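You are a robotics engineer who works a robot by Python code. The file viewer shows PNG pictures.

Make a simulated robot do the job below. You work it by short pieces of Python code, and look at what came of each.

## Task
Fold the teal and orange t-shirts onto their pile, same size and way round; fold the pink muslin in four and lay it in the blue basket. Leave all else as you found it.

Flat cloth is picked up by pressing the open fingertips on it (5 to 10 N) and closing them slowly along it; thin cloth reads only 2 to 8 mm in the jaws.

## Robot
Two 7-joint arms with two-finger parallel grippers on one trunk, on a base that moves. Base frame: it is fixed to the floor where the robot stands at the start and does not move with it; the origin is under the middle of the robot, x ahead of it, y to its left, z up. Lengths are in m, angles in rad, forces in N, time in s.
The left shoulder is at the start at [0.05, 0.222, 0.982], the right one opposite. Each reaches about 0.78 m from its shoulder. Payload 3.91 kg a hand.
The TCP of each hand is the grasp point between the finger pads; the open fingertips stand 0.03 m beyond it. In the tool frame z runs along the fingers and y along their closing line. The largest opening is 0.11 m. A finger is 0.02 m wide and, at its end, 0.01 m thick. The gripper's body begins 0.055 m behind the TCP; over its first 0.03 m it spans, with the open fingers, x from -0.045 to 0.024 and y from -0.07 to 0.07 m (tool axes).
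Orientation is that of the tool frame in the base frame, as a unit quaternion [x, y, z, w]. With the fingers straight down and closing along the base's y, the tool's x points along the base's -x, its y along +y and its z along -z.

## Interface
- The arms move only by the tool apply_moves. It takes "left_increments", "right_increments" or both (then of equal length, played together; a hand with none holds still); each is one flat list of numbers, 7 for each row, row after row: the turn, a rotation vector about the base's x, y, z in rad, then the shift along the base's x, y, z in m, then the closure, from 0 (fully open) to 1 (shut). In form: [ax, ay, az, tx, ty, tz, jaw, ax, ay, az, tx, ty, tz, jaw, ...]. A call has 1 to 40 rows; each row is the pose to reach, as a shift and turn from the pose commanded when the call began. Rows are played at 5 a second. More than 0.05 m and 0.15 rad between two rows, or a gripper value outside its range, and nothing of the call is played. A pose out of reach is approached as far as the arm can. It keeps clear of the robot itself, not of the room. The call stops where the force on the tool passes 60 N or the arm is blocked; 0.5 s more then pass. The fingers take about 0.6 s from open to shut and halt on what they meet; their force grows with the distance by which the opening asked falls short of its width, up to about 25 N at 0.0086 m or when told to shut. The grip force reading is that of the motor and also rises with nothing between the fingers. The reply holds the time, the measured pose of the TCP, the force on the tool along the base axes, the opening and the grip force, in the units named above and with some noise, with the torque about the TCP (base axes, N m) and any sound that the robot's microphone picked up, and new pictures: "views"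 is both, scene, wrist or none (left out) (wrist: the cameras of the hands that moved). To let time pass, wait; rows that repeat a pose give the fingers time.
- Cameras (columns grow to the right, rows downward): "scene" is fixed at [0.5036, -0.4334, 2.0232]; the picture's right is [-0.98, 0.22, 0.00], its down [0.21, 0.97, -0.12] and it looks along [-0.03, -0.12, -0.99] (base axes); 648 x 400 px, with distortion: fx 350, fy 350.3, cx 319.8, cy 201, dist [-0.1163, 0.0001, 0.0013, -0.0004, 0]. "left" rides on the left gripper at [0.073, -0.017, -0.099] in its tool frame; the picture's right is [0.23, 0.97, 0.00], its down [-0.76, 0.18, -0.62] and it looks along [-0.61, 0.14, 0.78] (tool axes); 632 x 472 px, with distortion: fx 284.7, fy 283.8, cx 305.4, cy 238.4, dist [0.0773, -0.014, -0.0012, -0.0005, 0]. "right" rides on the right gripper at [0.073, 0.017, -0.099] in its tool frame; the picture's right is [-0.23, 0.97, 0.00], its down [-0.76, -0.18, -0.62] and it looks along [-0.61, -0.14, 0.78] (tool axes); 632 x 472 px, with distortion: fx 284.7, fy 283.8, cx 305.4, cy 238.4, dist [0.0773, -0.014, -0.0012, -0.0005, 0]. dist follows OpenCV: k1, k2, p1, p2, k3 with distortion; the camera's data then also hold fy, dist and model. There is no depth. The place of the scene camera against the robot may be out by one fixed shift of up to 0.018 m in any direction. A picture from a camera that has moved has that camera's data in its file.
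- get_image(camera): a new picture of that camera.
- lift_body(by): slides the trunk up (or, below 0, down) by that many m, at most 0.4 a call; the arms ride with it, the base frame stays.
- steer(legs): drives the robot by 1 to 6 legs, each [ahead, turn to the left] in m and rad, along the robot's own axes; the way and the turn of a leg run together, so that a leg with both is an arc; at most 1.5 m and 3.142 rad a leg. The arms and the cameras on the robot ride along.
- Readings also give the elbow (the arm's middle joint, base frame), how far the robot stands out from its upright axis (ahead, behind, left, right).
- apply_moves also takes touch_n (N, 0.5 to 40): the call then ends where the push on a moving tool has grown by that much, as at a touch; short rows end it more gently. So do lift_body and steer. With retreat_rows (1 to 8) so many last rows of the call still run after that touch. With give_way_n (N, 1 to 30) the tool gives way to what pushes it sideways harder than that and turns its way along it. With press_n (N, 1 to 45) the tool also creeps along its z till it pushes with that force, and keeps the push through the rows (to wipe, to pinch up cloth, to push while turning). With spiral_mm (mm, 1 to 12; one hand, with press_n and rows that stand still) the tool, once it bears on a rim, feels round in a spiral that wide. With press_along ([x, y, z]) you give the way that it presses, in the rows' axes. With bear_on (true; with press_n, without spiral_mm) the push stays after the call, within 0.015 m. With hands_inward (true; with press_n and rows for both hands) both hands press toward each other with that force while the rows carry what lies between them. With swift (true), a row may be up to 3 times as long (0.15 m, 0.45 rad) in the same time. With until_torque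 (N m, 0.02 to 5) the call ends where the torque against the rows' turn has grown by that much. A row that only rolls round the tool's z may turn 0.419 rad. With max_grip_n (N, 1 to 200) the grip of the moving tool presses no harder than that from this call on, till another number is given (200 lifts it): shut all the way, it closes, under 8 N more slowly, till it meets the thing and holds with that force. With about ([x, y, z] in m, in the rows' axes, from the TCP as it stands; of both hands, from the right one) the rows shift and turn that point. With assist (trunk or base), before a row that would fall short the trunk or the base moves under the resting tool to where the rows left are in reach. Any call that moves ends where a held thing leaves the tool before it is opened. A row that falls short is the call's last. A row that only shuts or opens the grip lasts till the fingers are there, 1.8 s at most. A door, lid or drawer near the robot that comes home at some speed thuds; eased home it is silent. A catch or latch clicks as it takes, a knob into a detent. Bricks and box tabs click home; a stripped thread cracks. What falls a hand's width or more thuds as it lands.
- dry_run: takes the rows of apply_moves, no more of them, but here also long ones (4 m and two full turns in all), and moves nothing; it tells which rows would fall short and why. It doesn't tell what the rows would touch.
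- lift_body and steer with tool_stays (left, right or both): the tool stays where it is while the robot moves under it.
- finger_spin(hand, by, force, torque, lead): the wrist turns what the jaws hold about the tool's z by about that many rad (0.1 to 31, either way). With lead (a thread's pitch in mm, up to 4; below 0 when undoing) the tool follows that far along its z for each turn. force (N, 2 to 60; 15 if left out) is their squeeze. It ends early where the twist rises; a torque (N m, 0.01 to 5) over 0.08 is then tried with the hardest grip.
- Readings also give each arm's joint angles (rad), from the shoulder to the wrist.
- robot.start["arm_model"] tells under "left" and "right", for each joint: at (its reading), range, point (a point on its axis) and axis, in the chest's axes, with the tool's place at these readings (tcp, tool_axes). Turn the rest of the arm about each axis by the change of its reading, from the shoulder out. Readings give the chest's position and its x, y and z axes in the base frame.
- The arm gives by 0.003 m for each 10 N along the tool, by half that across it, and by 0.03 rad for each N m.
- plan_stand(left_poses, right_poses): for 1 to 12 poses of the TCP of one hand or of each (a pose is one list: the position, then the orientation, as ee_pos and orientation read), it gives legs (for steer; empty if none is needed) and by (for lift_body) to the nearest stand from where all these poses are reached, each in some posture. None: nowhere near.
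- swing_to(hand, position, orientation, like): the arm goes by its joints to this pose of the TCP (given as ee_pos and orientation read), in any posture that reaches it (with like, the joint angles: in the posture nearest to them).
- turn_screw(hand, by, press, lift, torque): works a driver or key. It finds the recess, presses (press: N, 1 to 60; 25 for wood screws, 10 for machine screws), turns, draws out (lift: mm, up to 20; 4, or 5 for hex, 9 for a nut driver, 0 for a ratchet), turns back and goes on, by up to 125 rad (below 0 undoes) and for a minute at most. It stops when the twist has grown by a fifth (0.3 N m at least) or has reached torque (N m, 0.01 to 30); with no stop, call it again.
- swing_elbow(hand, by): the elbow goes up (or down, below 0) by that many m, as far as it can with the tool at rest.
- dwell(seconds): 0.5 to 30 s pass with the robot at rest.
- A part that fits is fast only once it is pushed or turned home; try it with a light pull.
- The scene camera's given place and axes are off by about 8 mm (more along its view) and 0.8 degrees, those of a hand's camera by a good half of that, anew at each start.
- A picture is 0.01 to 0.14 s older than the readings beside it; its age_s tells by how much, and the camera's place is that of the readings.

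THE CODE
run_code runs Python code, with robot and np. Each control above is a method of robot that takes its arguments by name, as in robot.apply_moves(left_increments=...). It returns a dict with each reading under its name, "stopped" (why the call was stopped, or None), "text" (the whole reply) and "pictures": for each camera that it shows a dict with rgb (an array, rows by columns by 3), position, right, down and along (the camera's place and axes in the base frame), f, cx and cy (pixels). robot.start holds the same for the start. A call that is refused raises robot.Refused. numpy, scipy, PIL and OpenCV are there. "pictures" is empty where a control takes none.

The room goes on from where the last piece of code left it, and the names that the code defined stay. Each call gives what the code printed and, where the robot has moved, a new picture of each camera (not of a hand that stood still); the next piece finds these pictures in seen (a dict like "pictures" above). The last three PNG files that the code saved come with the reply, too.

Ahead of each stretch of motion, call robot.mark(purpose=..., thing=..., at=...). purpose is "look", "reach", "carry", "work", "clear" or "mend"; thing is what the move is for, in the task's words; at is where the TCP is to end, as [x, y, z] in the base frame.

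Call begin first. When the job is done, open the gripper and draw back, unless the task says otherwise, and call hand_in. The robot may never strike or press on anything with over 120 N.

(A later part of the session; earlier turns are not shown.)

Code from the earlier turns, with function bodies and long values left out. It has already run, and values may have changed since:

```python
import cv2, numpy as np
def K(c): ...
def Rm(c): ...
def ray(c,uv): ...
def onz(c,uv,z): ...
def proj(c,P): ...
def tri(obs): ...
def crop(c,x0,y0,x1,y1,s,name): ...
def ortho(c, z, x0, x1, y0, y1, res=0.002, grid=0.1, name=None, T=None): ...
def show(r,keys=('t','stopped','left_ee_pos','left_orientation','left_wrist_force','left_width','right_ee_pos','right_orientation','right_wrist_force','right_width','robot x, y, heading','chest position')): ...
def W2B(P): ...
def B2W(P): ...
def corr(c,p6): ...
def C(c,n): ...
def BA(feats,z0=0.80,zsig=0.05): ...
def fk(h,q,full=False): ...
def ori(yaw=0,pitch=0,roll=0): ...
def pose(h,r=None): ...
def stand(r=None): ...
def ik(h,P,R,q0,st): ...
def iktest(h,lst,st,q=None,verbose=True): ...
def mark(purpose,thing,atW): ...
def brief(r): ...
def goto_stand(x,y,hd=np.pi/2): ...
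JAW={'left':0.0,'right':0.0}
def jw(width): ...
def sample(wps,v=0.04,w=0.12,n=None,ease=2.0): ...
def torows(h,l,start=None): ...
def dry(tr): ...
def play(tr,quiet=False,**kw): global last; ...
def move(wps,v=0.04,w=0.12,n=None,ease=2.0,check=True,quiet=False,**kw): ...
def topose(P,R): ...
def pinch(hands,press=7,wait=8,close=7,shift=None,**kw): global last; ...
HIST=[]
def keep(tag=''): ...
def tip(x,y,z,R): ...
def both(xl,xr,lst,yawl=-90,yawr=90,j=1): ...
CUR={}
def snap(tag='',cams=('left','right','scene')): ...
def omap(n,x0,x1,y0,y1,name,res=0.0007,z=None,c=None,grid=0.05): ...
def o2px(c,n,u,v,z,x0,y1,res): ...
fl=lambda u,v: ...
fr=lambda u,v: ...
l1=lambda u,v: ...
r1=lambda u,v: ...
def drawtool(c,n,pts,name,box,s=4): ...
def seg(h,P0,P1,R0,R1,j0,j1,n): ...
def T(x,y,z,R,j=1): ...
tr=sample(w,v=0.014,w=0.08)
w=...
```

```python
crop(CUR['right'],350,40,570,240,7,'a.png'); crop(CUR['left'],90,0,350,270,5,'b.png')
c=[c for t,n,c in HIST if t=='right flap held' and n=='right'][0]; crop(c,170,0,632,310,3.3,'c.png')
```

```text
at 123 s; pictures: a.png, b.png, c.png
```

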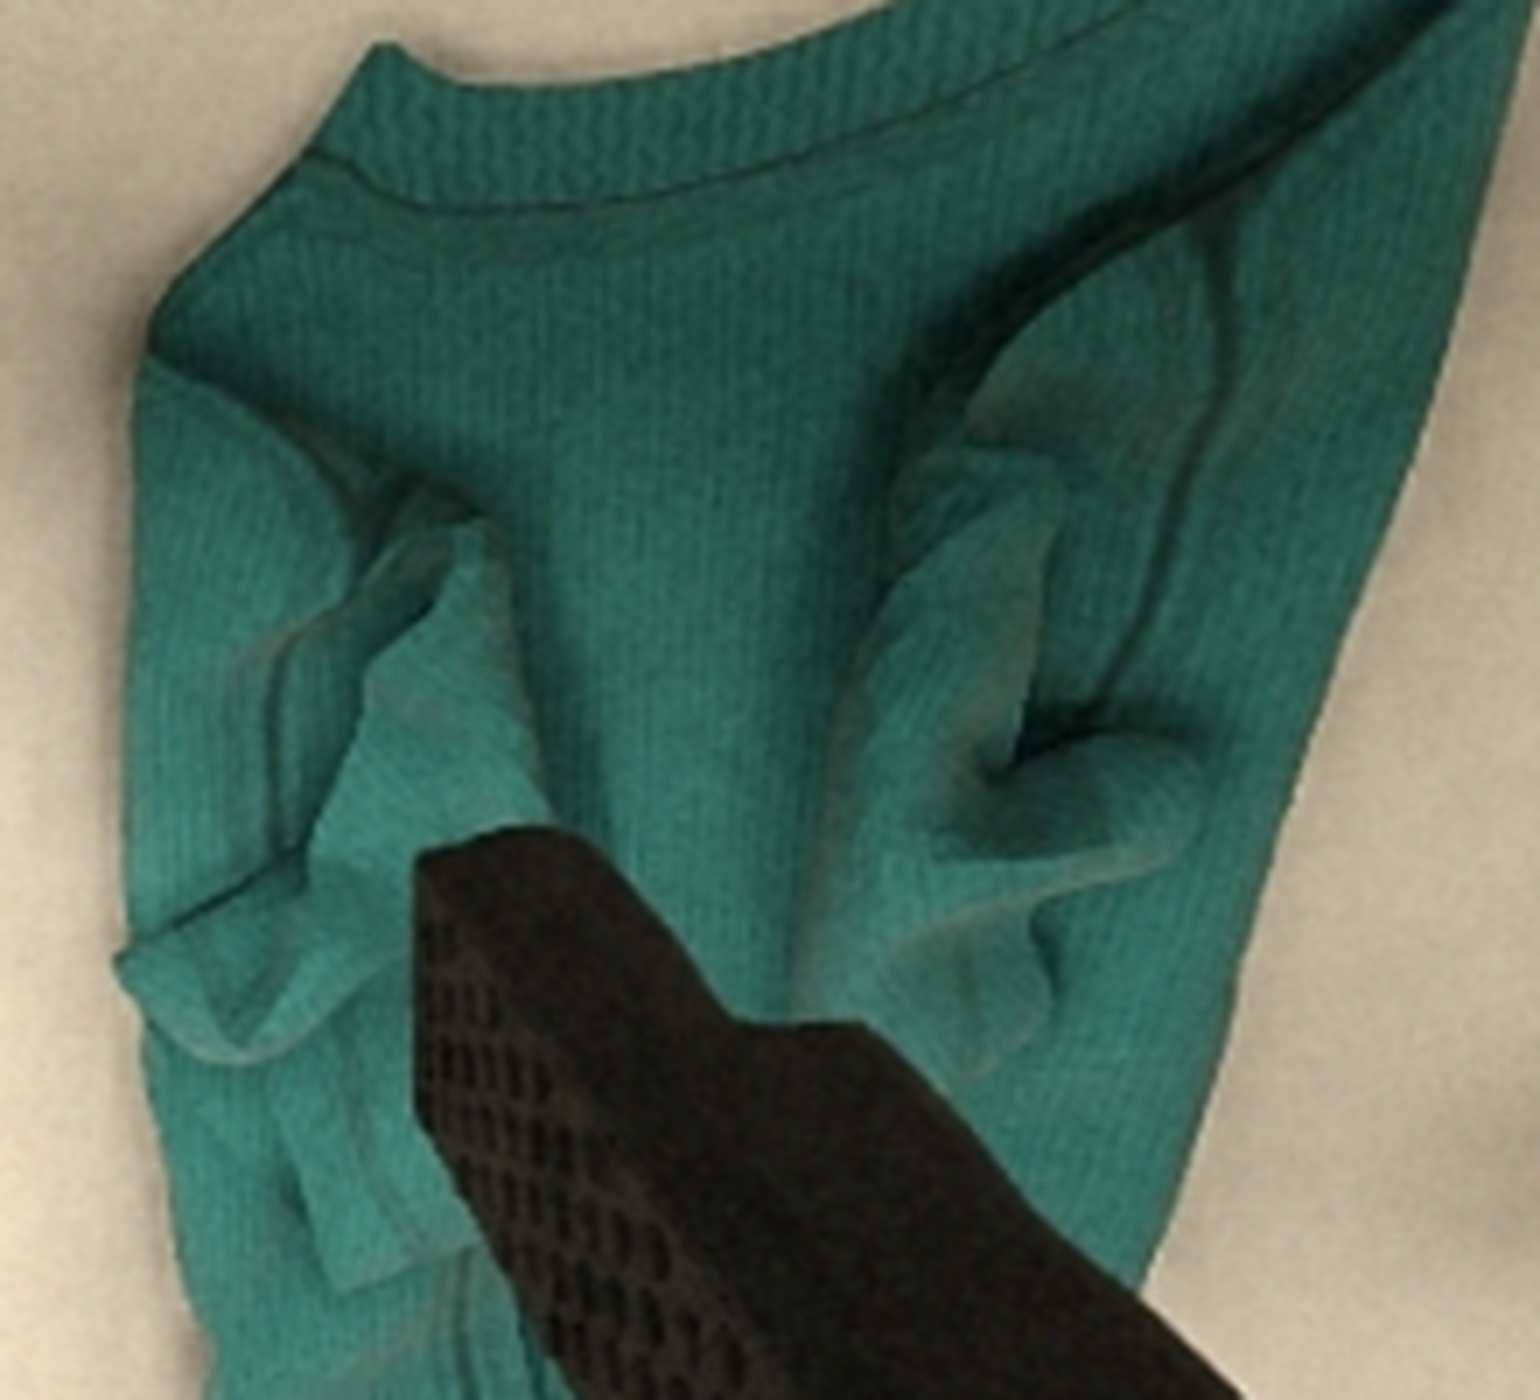

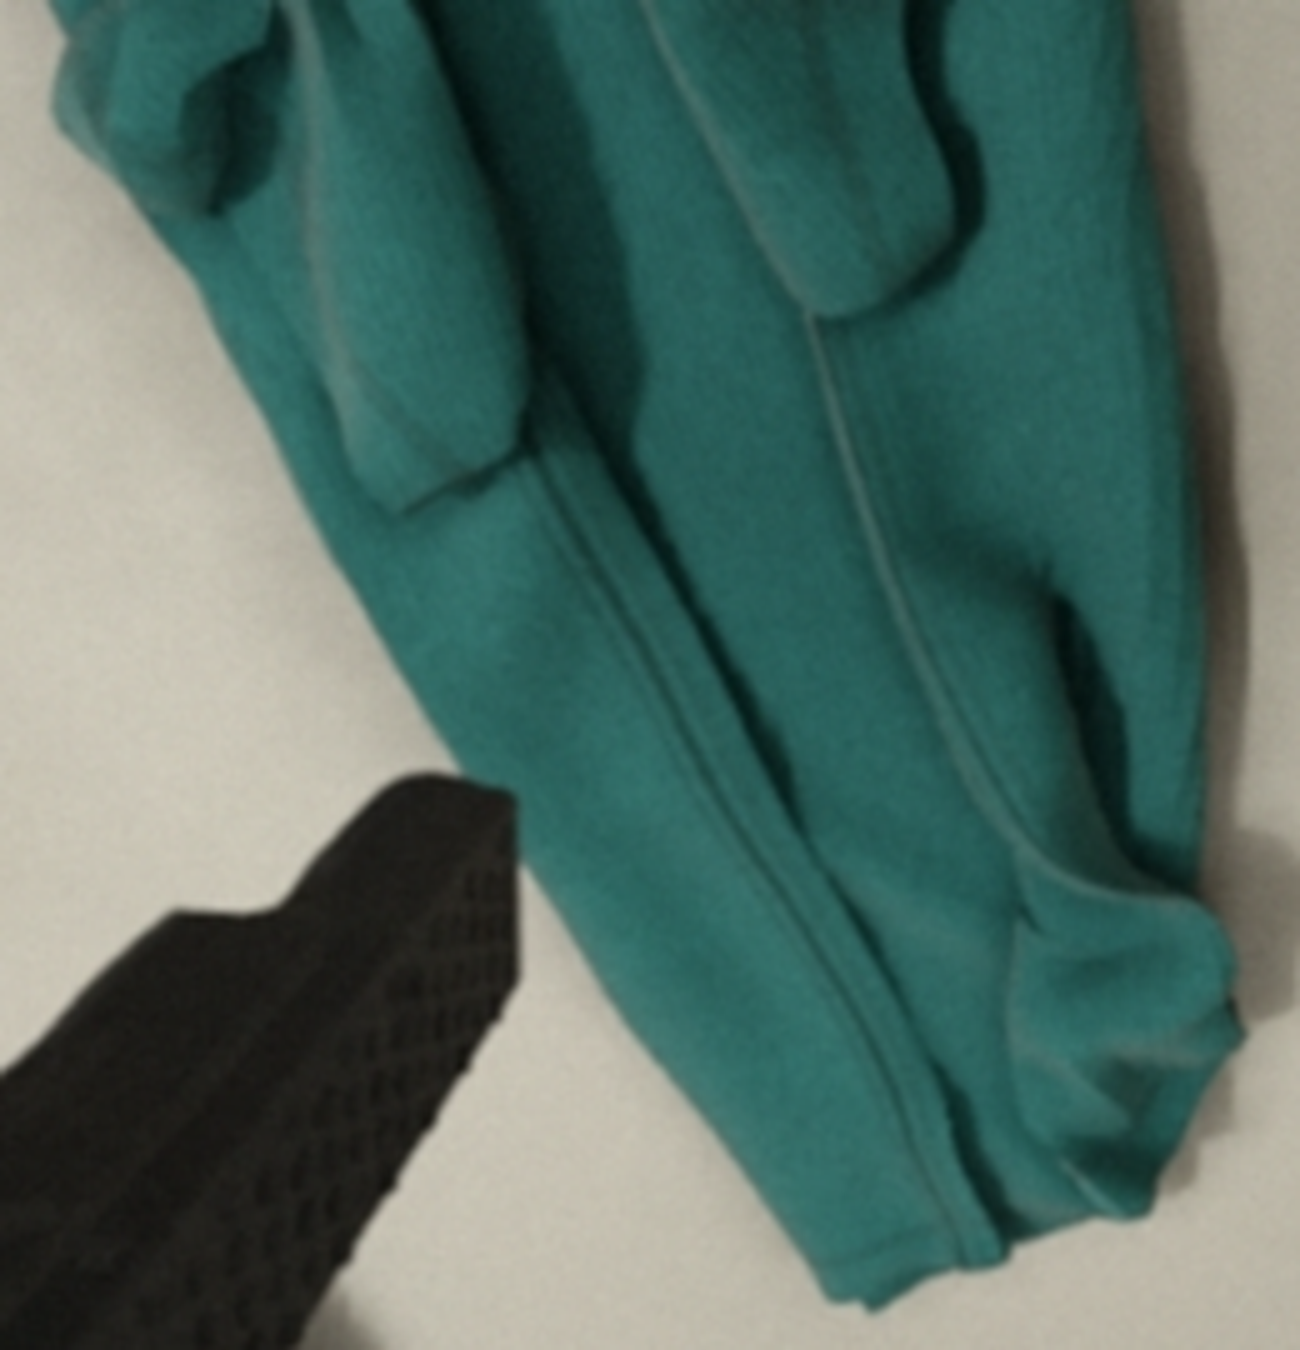

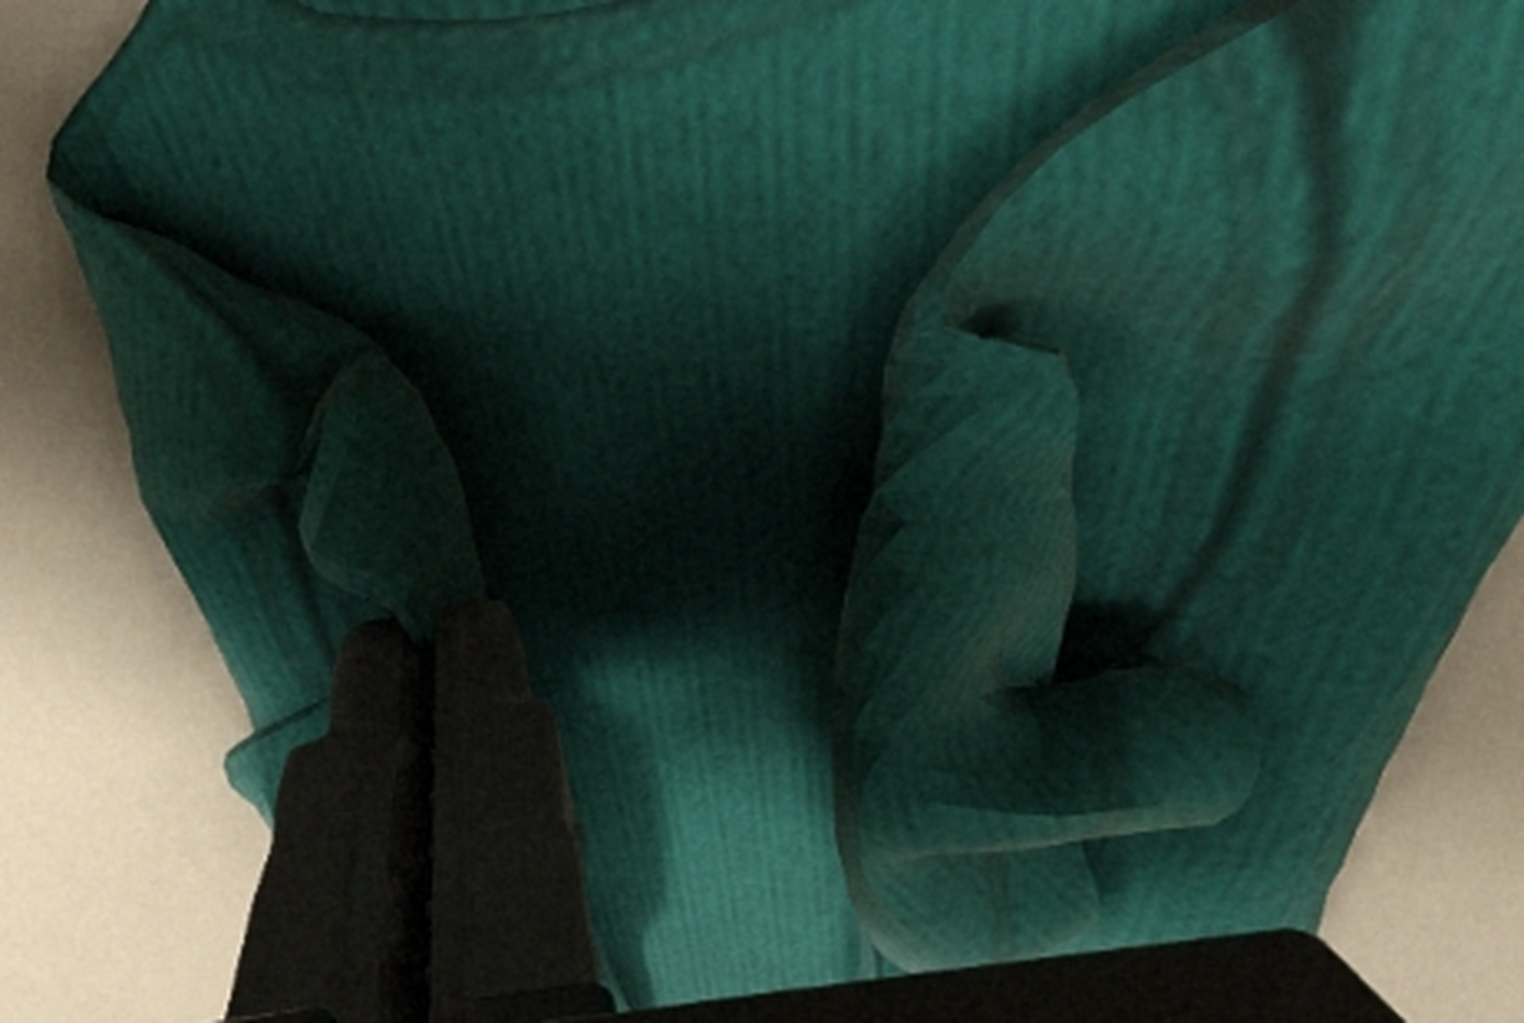

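```python
def H(tag,n): return C([c for t,m,c in HIST if t==tag and m==n][-1],n)
def TR(*obs):
    P,e=tri(obs); print(B2W(P).round(4),[x.tolist() for x in e]); return B2W(P)
TR((H('right flap done','right'),(522,153)),(H('right flap held','right'),(551,230)),(H('left flap done','right'),(483,57)))
TR((H('right flap done','right'),(501,114)),(H('right flap held','right'),(492,107)))
TR((H('right flap done','right'),(366,177.4)),(H('right flap done','left'),(101,20)))
TR((H('right flap done','left'),(335,190)),(H('left flap done','right'),(355,227)))
TR((H('right flap done','left'),(338.5,206)),(H('left flap done','right'),(338,241)))
TR((H('right flap done','left'),(318,243)),(H('left flap done','right'),(297,253)))
c=[c for t,n,c in HIST if t=='left flap done' and n=='right'][0]; crop(c,260,0,520,270,5,'a.png')
c=[c for t,n,c in HIST if t=='pre right flap' and n=='left'][0]; crop(c,420,40,632,300,5,'b.png')
c=[c for t,n,c in HIST if t=='right flap held' and n=='left'][0]; crop(c,330,0,632,300,4,'c.png')
```

```text
[-0.366   1.0797  0.8236] [[-0.3, -1.6], [-4.2, 2.7], [1.0, 1.5]]
[-0.3413  1.0344  0.8227] [[1.6, -5.6], [-5.2, 16.2]]
[-0.2232  1.0871  0.7972] [[-0.4, 0.7], [0.3, -1.1]]
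[-0.3852  1.26    0.8213] [[-0.5, -1.9], [-0.8, 1.6]]
[-0.3864  1.2914  0.8099] [[0.1, 0.5], [0.2, -0.5]]
[-0.353   1.3373  0.8118] [[-0.3, -1.3], [-0.5, 1.2]]
at 123 s; pictures: a.png, b.png, c.png
```

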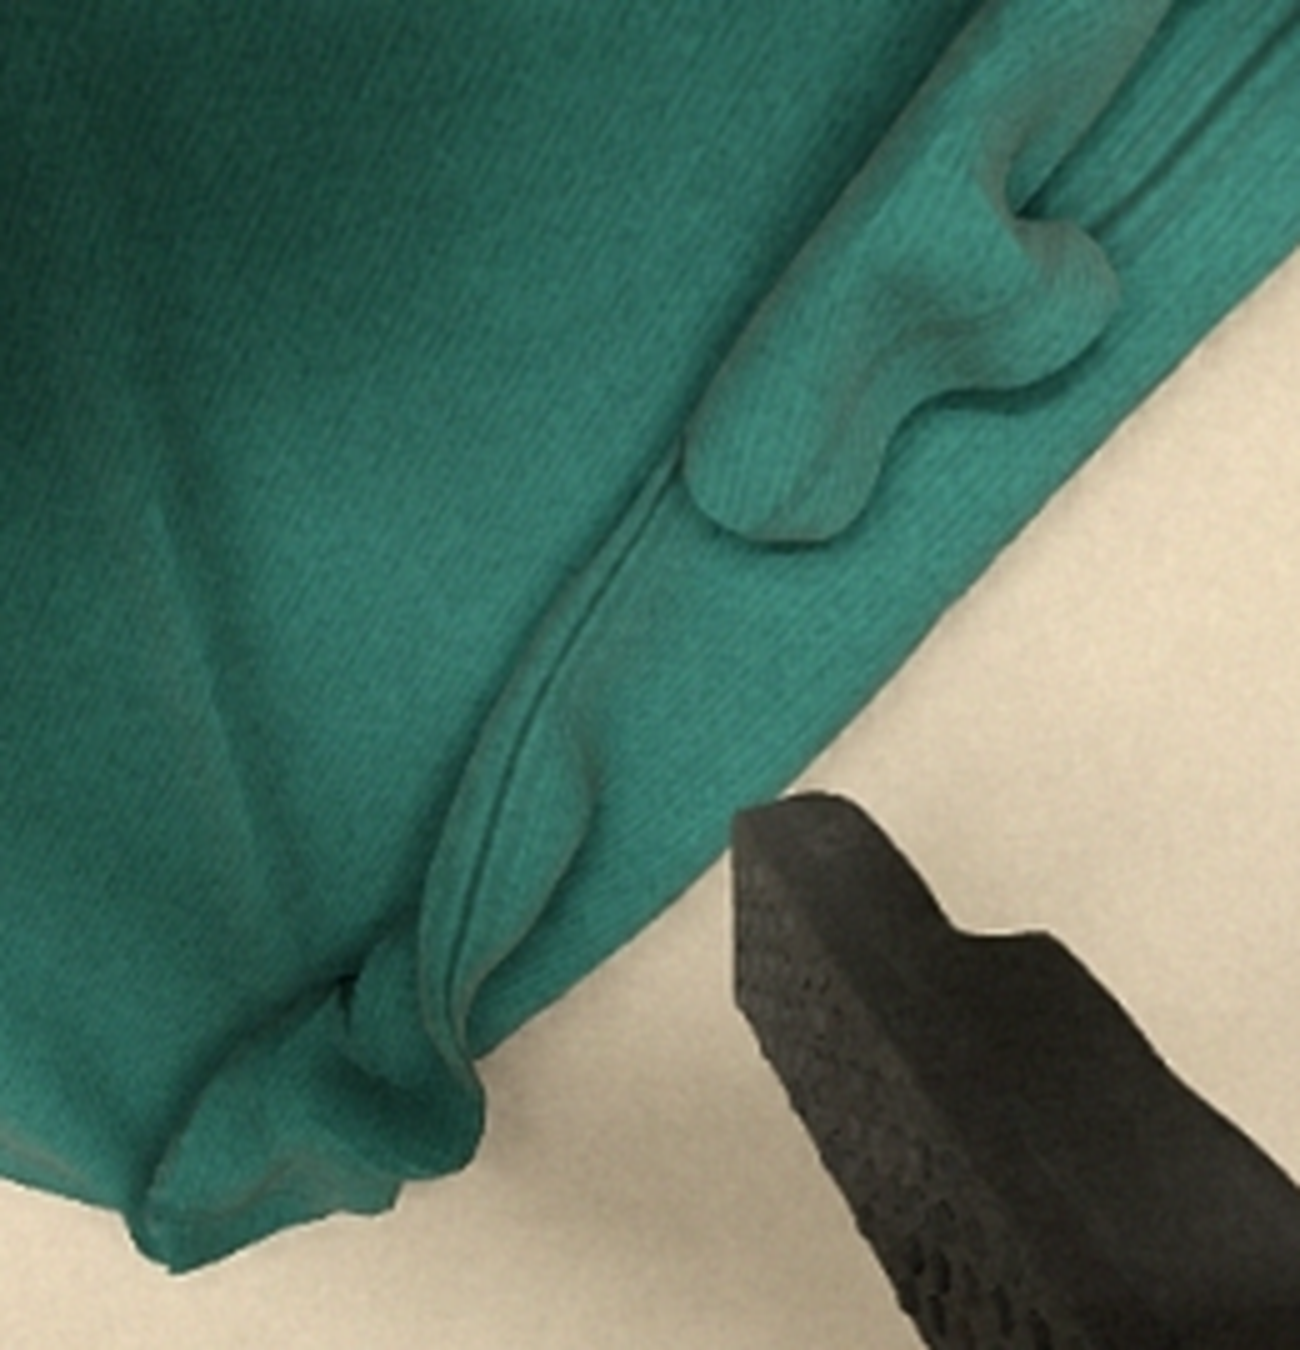

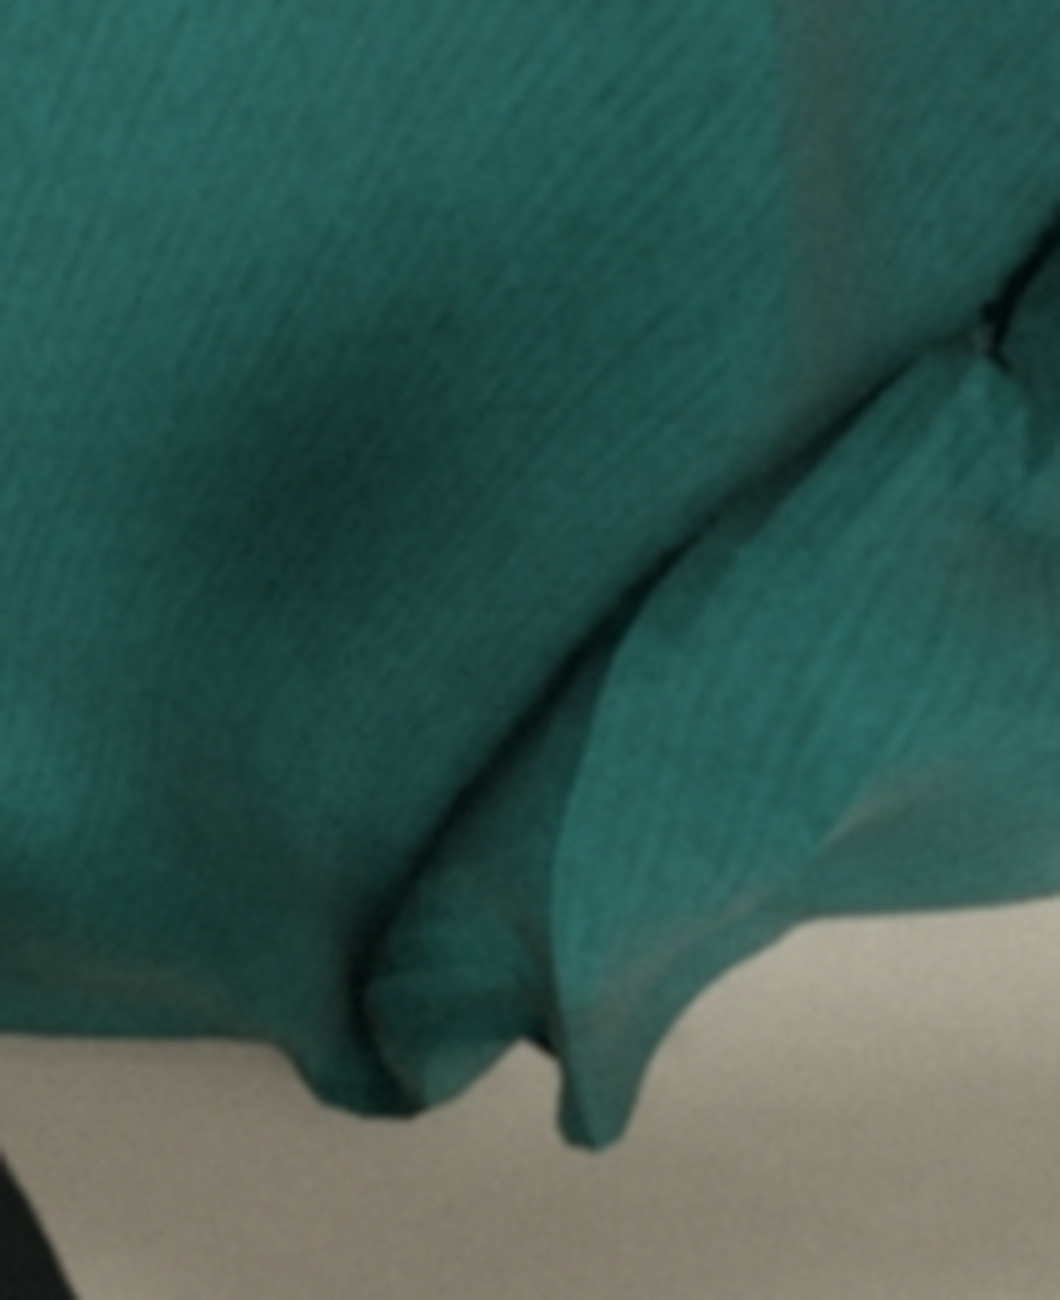

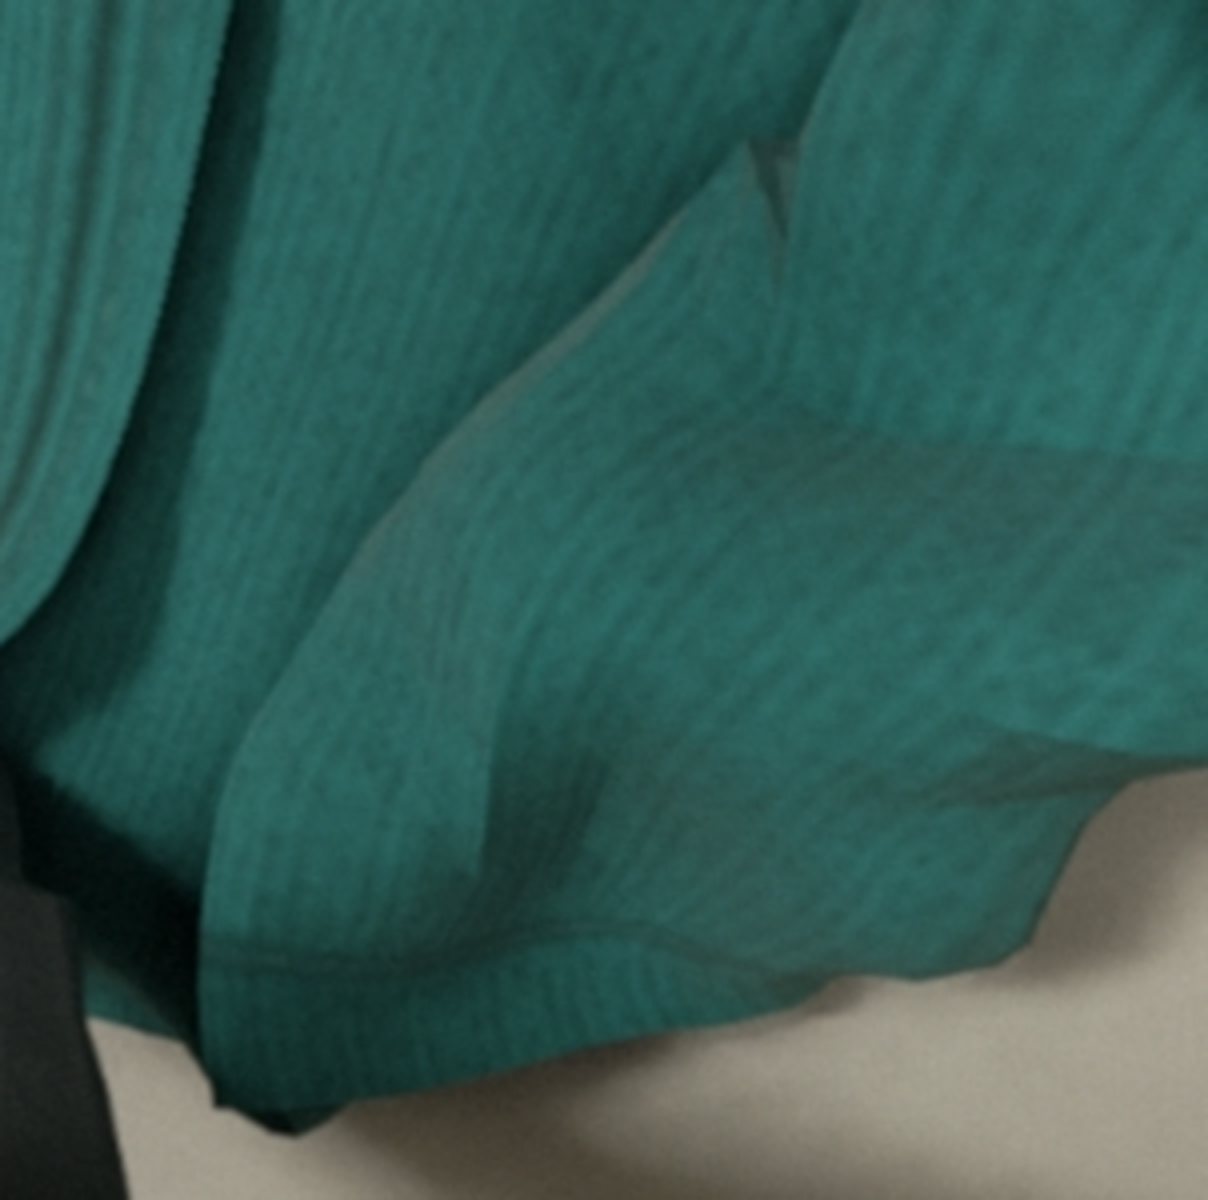

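```python
mark('mend','teal t-shirt sleeve',[-0.364,1.083,0.836])
last=robot.steer(legs=[[0,float(np.pi/2-stand()[3])]]); brief(last)
move({'left':[([-0.385,1.085,0.92],ori(-80),jw(0.055)),([-0.364,1.083,0.865],ori(-90),jw(0.05))],
      'right':[([-0.18,1.03,0.99],ori(35),jw(0.10)),([-0.14,1.05,0.98],ori(60),jw(0.10))]}); snap('pre lobe')
omap('left',-0.45,-0.2,0.97,1.2,'a.png',0.0003,z=0.815); omap('right',-0.45,-0.2,0.97,1.2,'b.png',0.0003,z=0.815);
```

```text
t=124.5 stopped=None
 left P=[-0.5489  1.1065  0.9999] z=[ 0. -0. -1.] y=[-1.    0.01 -0.  ] F=[ 0.1 -0.1  0.9] w=0.1004 gf=0.0 q=[ 1.57  1.12 -1.35  2.09  1.68 -1.76  0.97]
 right P=[-0.2918  1.0253  0.9996] z=[-0.  0. -1.] y=[-0.91 -0.42 -0.  ] F=[0.8 0.9 0.3] w=0.1008 gf=0.0 q=[ 1.62  0.26 -1.39  2.07  1.7  -1.71  1.39] 
 stand [-0.29   0.735  1.129  1.572] 
DRY: every row is in reach
t=128.7 stopped=None
 left P=[-0.3635  1.0832  0.8646] z=[-0. -0. -1.] y=[ 0.  1. -0.] F=[-0.8  1.5  2.3] w=0.0514 gf=0.1 q=[ 1.32  0.54 -1.57  2.04  1.33 -1.56 -0.08]
 right P=[-0.1399  1.0498  0.9802] z=[-0. -0. -1.] y=[-0.5  -0.87  0.01] F=[-0.4  2.   1.1] w=0.1008 gf=0.0 q=[ 1.49  0.83 -1.32  2.29  1.66 -1.75  0.41] 
 stand [-0.29   0.735  1.13   1.572] left joints allow a turn about the tool's z of: [2.967, -3.142] right joints allow a turn about the tool's z of: [2.618, -3.316]
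at 129 s; pictures: scene, right, left, a.png, b.png
```

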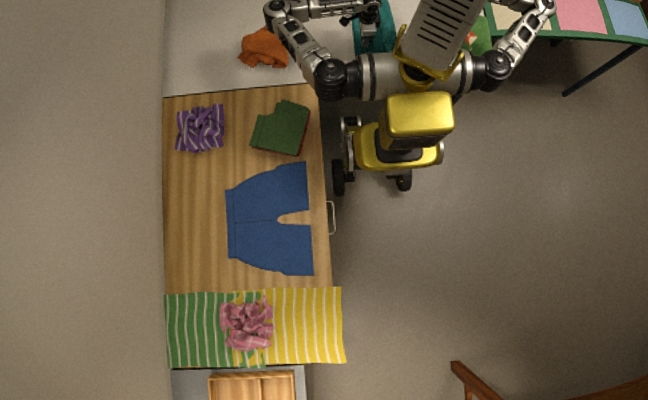

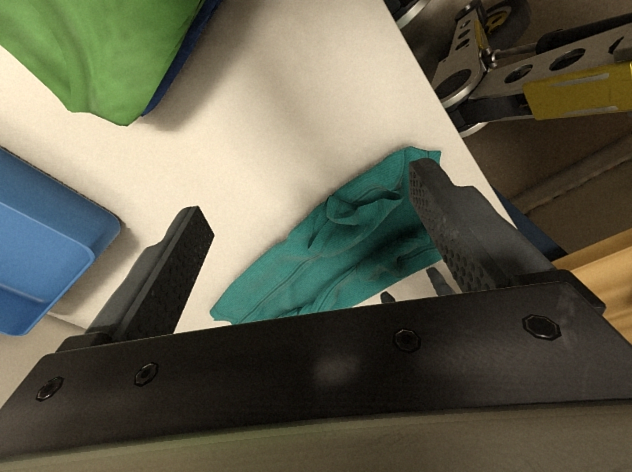

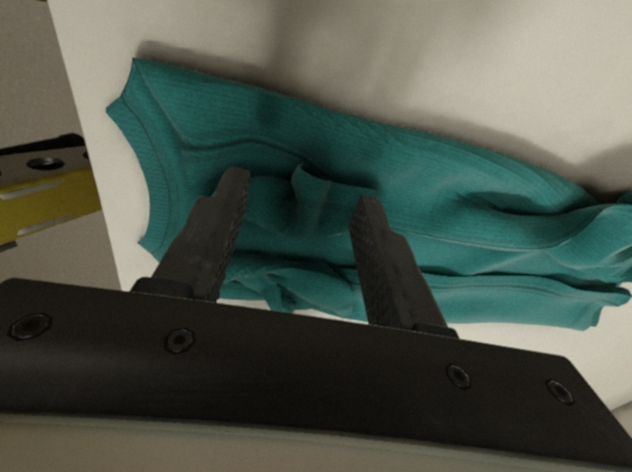

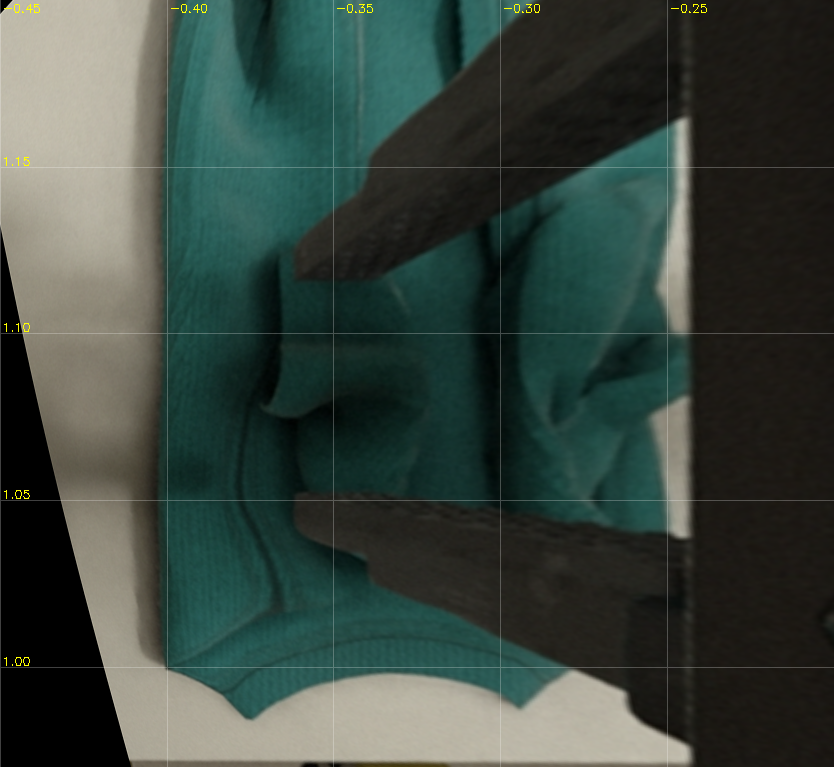

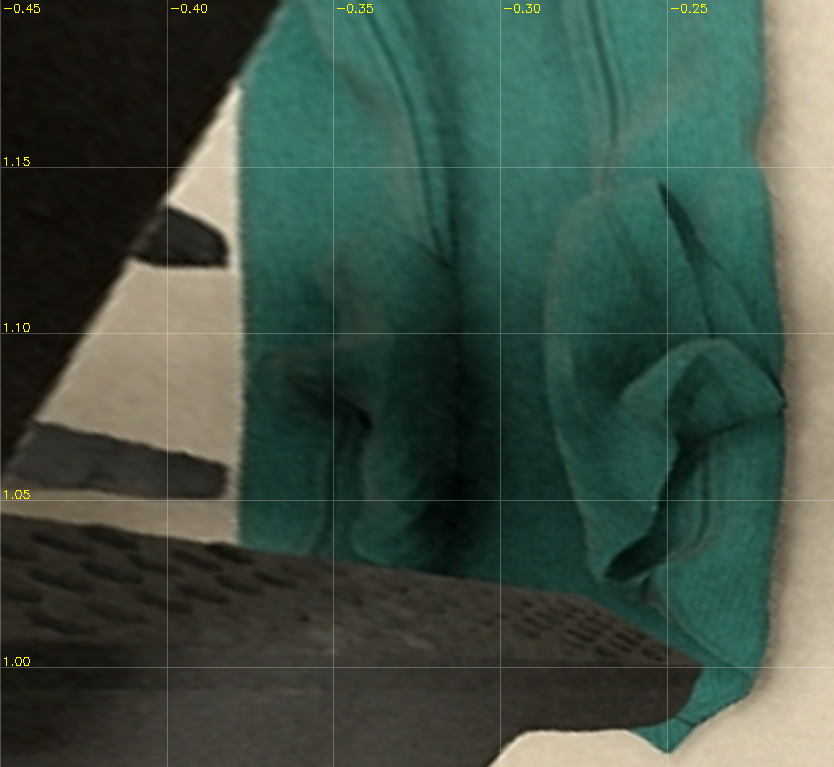

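```python
R=ori(-90)
tr={'left':seg('left',pose('left')[0],[-0.363,1.083,0.834],R,R,JAW['left'],jw(0.045),3)+seg('left',[-0.363,1.083,0.834],[-0.363,1.083,0.834],R,R,jw(0.045),1,3)+[(np.array([-0.363,1.083,0.834]),R,1)]}
play(tr)
move({'left':[T(-0.345,1.082,0.83,ori(-90,0,5)),T(-0.305,1.078,0.832,ori(-90,0,12)),T(-0.275,1.075,0.818,ori(-90,0,15))]},v=0.015)
```

```text
t=131.0 stopped=None
 left P=[-0.3637  1.0829  0.8344] z=[-0.    0.01 -1.  ] y=[0.   1.   0.01] F=[0.2 0.7 2.8] w=0.0023 gf=24.7 q=[ 1.27  0.54 -1.61  2.01  1.24 -1.51 -0.09]
 right P=[-0.1401  1.0497  0.9803] z=[-0. -0. -1.] y=[-0.5  -0.87  0.  ] F=[-0.5  2.   1. ] w=0.1008 gf=0.0 q=[ 1.49  0.83 -1.32  2.29  1.66 -1.75  0.41] 
 stand [-0.29   0.735  1.13   1.572] left joints allow a turn about the tool's z of: [2.967, -3.316]
DRY: every row is in reach
t=133.3 stopped=None
 left P=[-0.2688  1.0751  0.8479] z=[-0.25  0.   -0.97] y=[-0.  1.  0.] F=[-1.   0.8  1.5] w=0.0023 gf=24.9 q=[ 1.34  0.05 -1.66  1.67  1.35 -1.75  0.08]
 right P=[-0.1401  1.0497  0.9803] z=[-0. -0. -1.] y=[-0.5  -0.87  0.  ] F=[-0.2  2.2  1.2] w=0.1008 gf=0.1 q=[ 1.49  0.83 -1.32  2.29  1.66 -1.75  0.41] 
 stand [-0.29   0.735  1.128  1.572] left joints allow a turn about the tool's z of: [2.967, -2.967]
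at 133 s; pictures: scene, left
```

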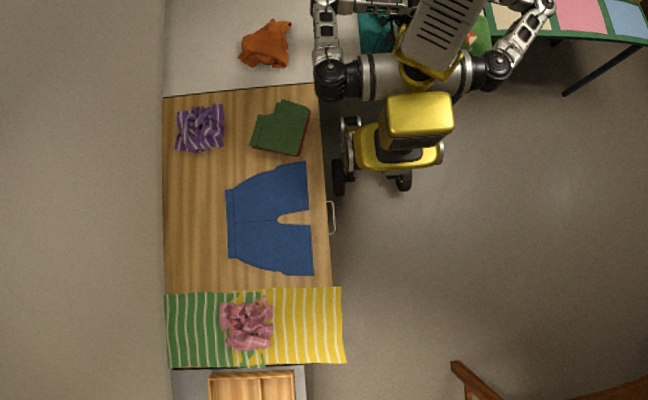

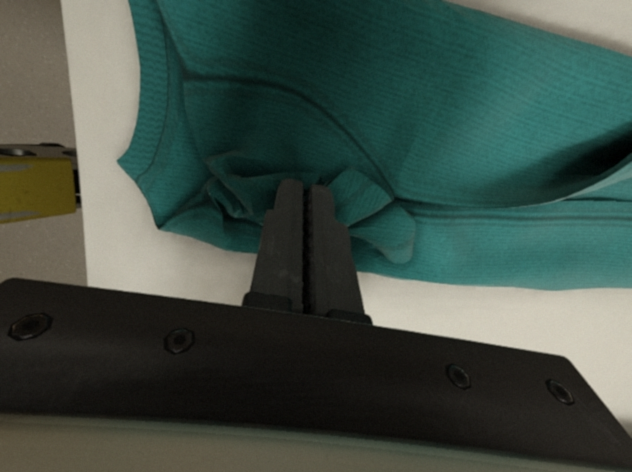

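```python
snap('lobe held')
omap('left',-0.45,-0.15,0.95,1.25,'a.png',0.0003,z=0.80); omap('right',-0.45,-0.15,0.95,1.35,'b.png',0.0004,z=0.80); omap('scene',-0.5,-0.15,0.95,1.3,'c.png',0.0005,z=0.795);
```

```text
at 134 s; pictures: a.png, b.png, c.png
```

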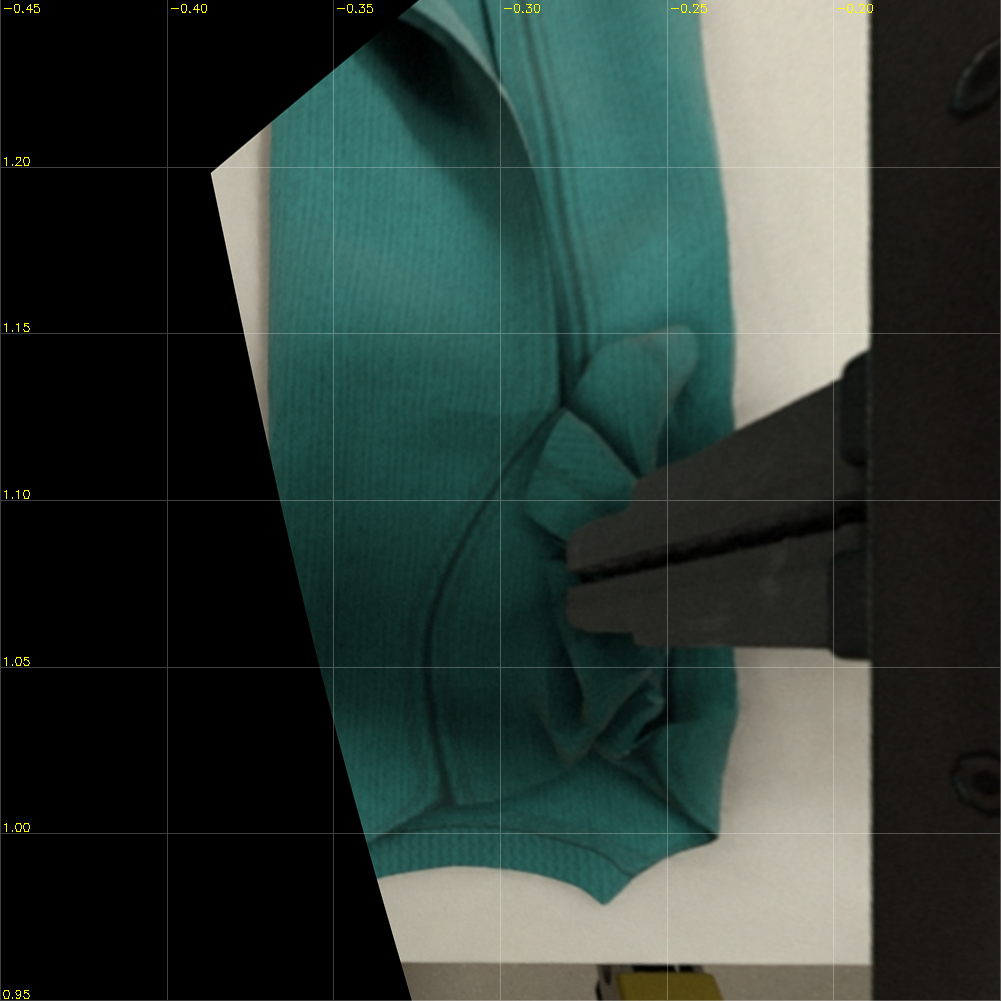

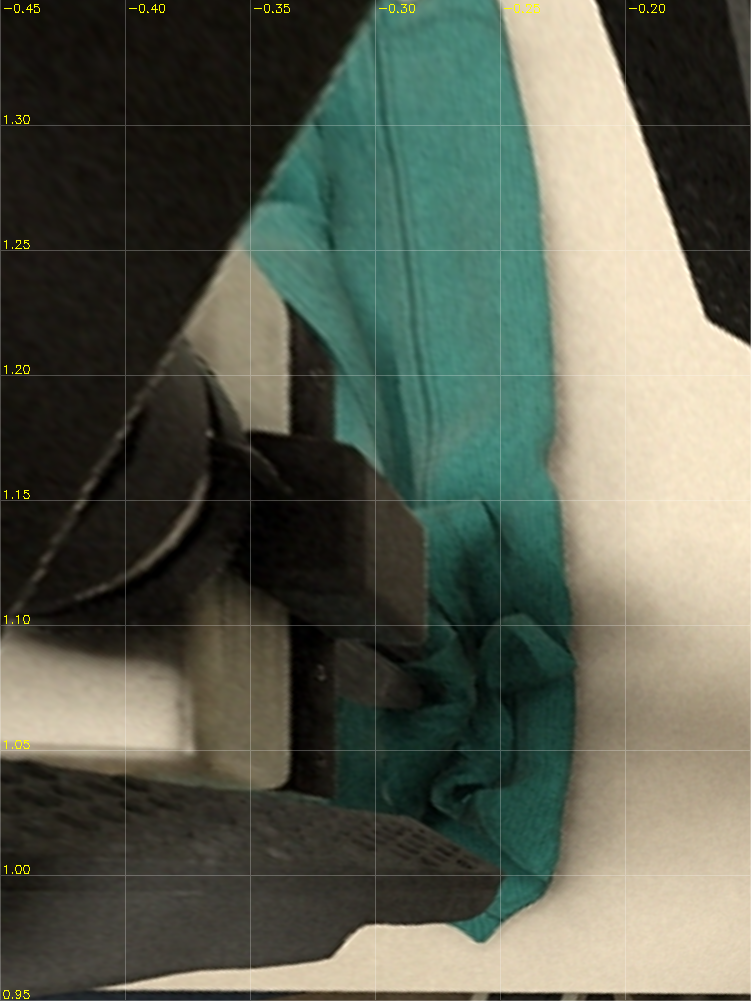

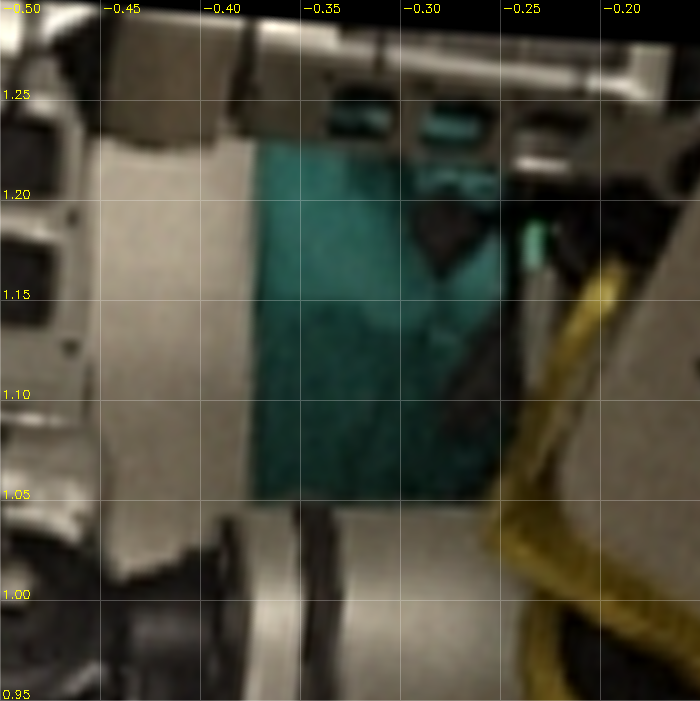

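```python
mark('mend','teal t-shirt',[-0.32,1.08,0.84])
move({'left':[T(-0.32,1.077,0.85,ori(-90,0,8)),T(-0.392,1.08,0.868,ori(-90,0,0)),T(-0.365,1.08,0.845,ori(-90,0,3)),T(-0.328,1.08,0.812,ori(-90,0,8))]},v=0.018)
snap('lobe back')
omap('left',-0.45,-0.15,0.95,1.25,'a.png',0.0003,z=0.80); omap('scene',-0.5,-0.15,0.95,1.3,'c.png',0.0005,z=0.795);
```

```text
DRY: every row is in reach
t=137.2 stopped=None
 left P=[-0.3238  1.0797  0.8425] z=[-0.14  0.   -0.99] y=[-0.  1.  0.] F=[0.2 1.  1. ] w=0.0023 gf=25.2 q=[ 1.31  0.31 -1.63  1.88  1.3  -1.66  0.02]
 right P=[-0.1401  1.0497  0.9803] z=[-0. -0. -1.] y=[-0.5  -0.87  0.  ] F=[0.6 1.6 1.2] w=0.1008 gf=0.1 q=[ 1.49  0.83 -1.32  2.29  1.66 -1.75  0.42] 
 stand [-0.29   0.735  1.128  1.572] left joints allow a turn about the tool's z of: [2.967, -3.142]
at 137 s; pictures: scene, left, a.png, c.png
```

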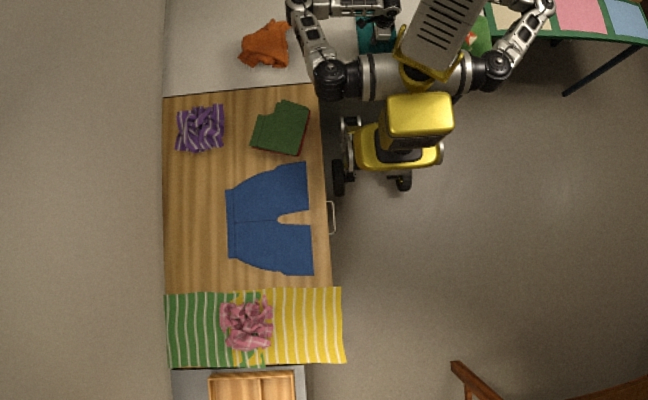

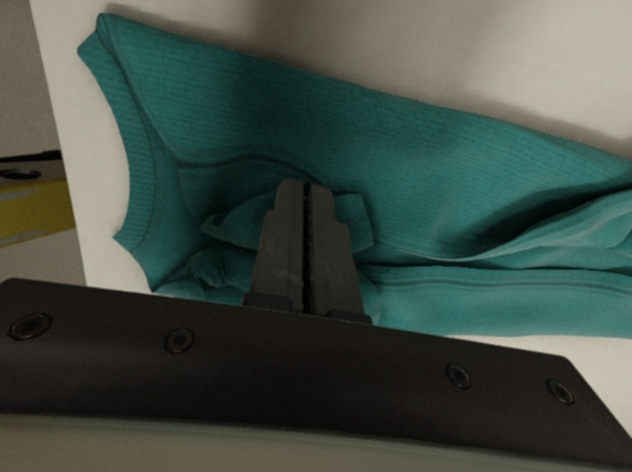

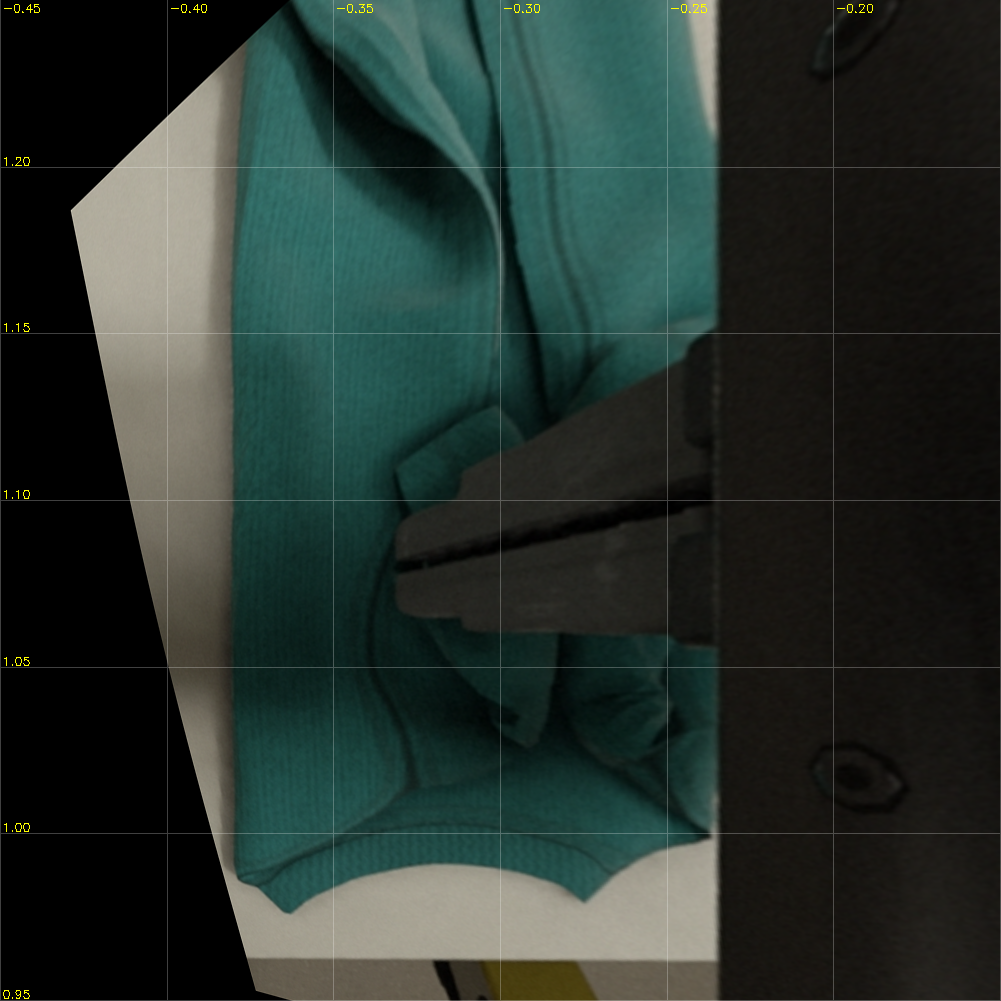

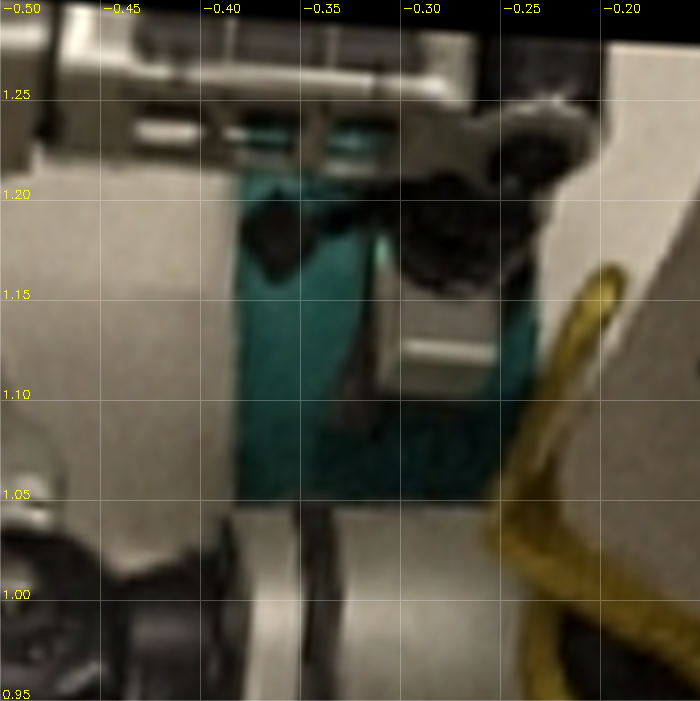

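```python
move({'left':[T(-0.35,1.08,0.822,ori(-90,0,4)),T(-0.366,1.08,0.812,ori(-90,0,0))]},v=0.012,check=False)
snap('lobe back2')
omap('left',-0.45,-0.15,0.95,1.25,'a.png',0.0003,z=0.80); omap('scene',-0.5,-0.15,0.95,1.3,'c.png',0.0005,z=0.795);
```

```text
t=138.9 stopped=None
 left P=[-0.3664  1.0801  0.8419] z=[ 0. -0. -1.] y=[ 0.  1. -0.] F=[0.6 0.4 1.3] w=0.0023 gf=24.7 q=[ 1.27  0.56 -1.59  2.03  1.27 -1.52 -0.08]
 right P=[-0.14    1.0498  0.9802] z=[-0. -0. -1.] y=[-0.5  -0.87  0.  ] F=[0.6 1.7 1.1] w=0.1008 gf=0.0 q=[ 1.49  0.83 -1.32  2.29  1.66 -1.75  0.42] 
 stand [-0.29   0.735  1.128  1.572] left joints allow a turn about the tool's z of: [2.967, -3.316]
at 139 s; pictures: scene, left, a.png, c.png
```

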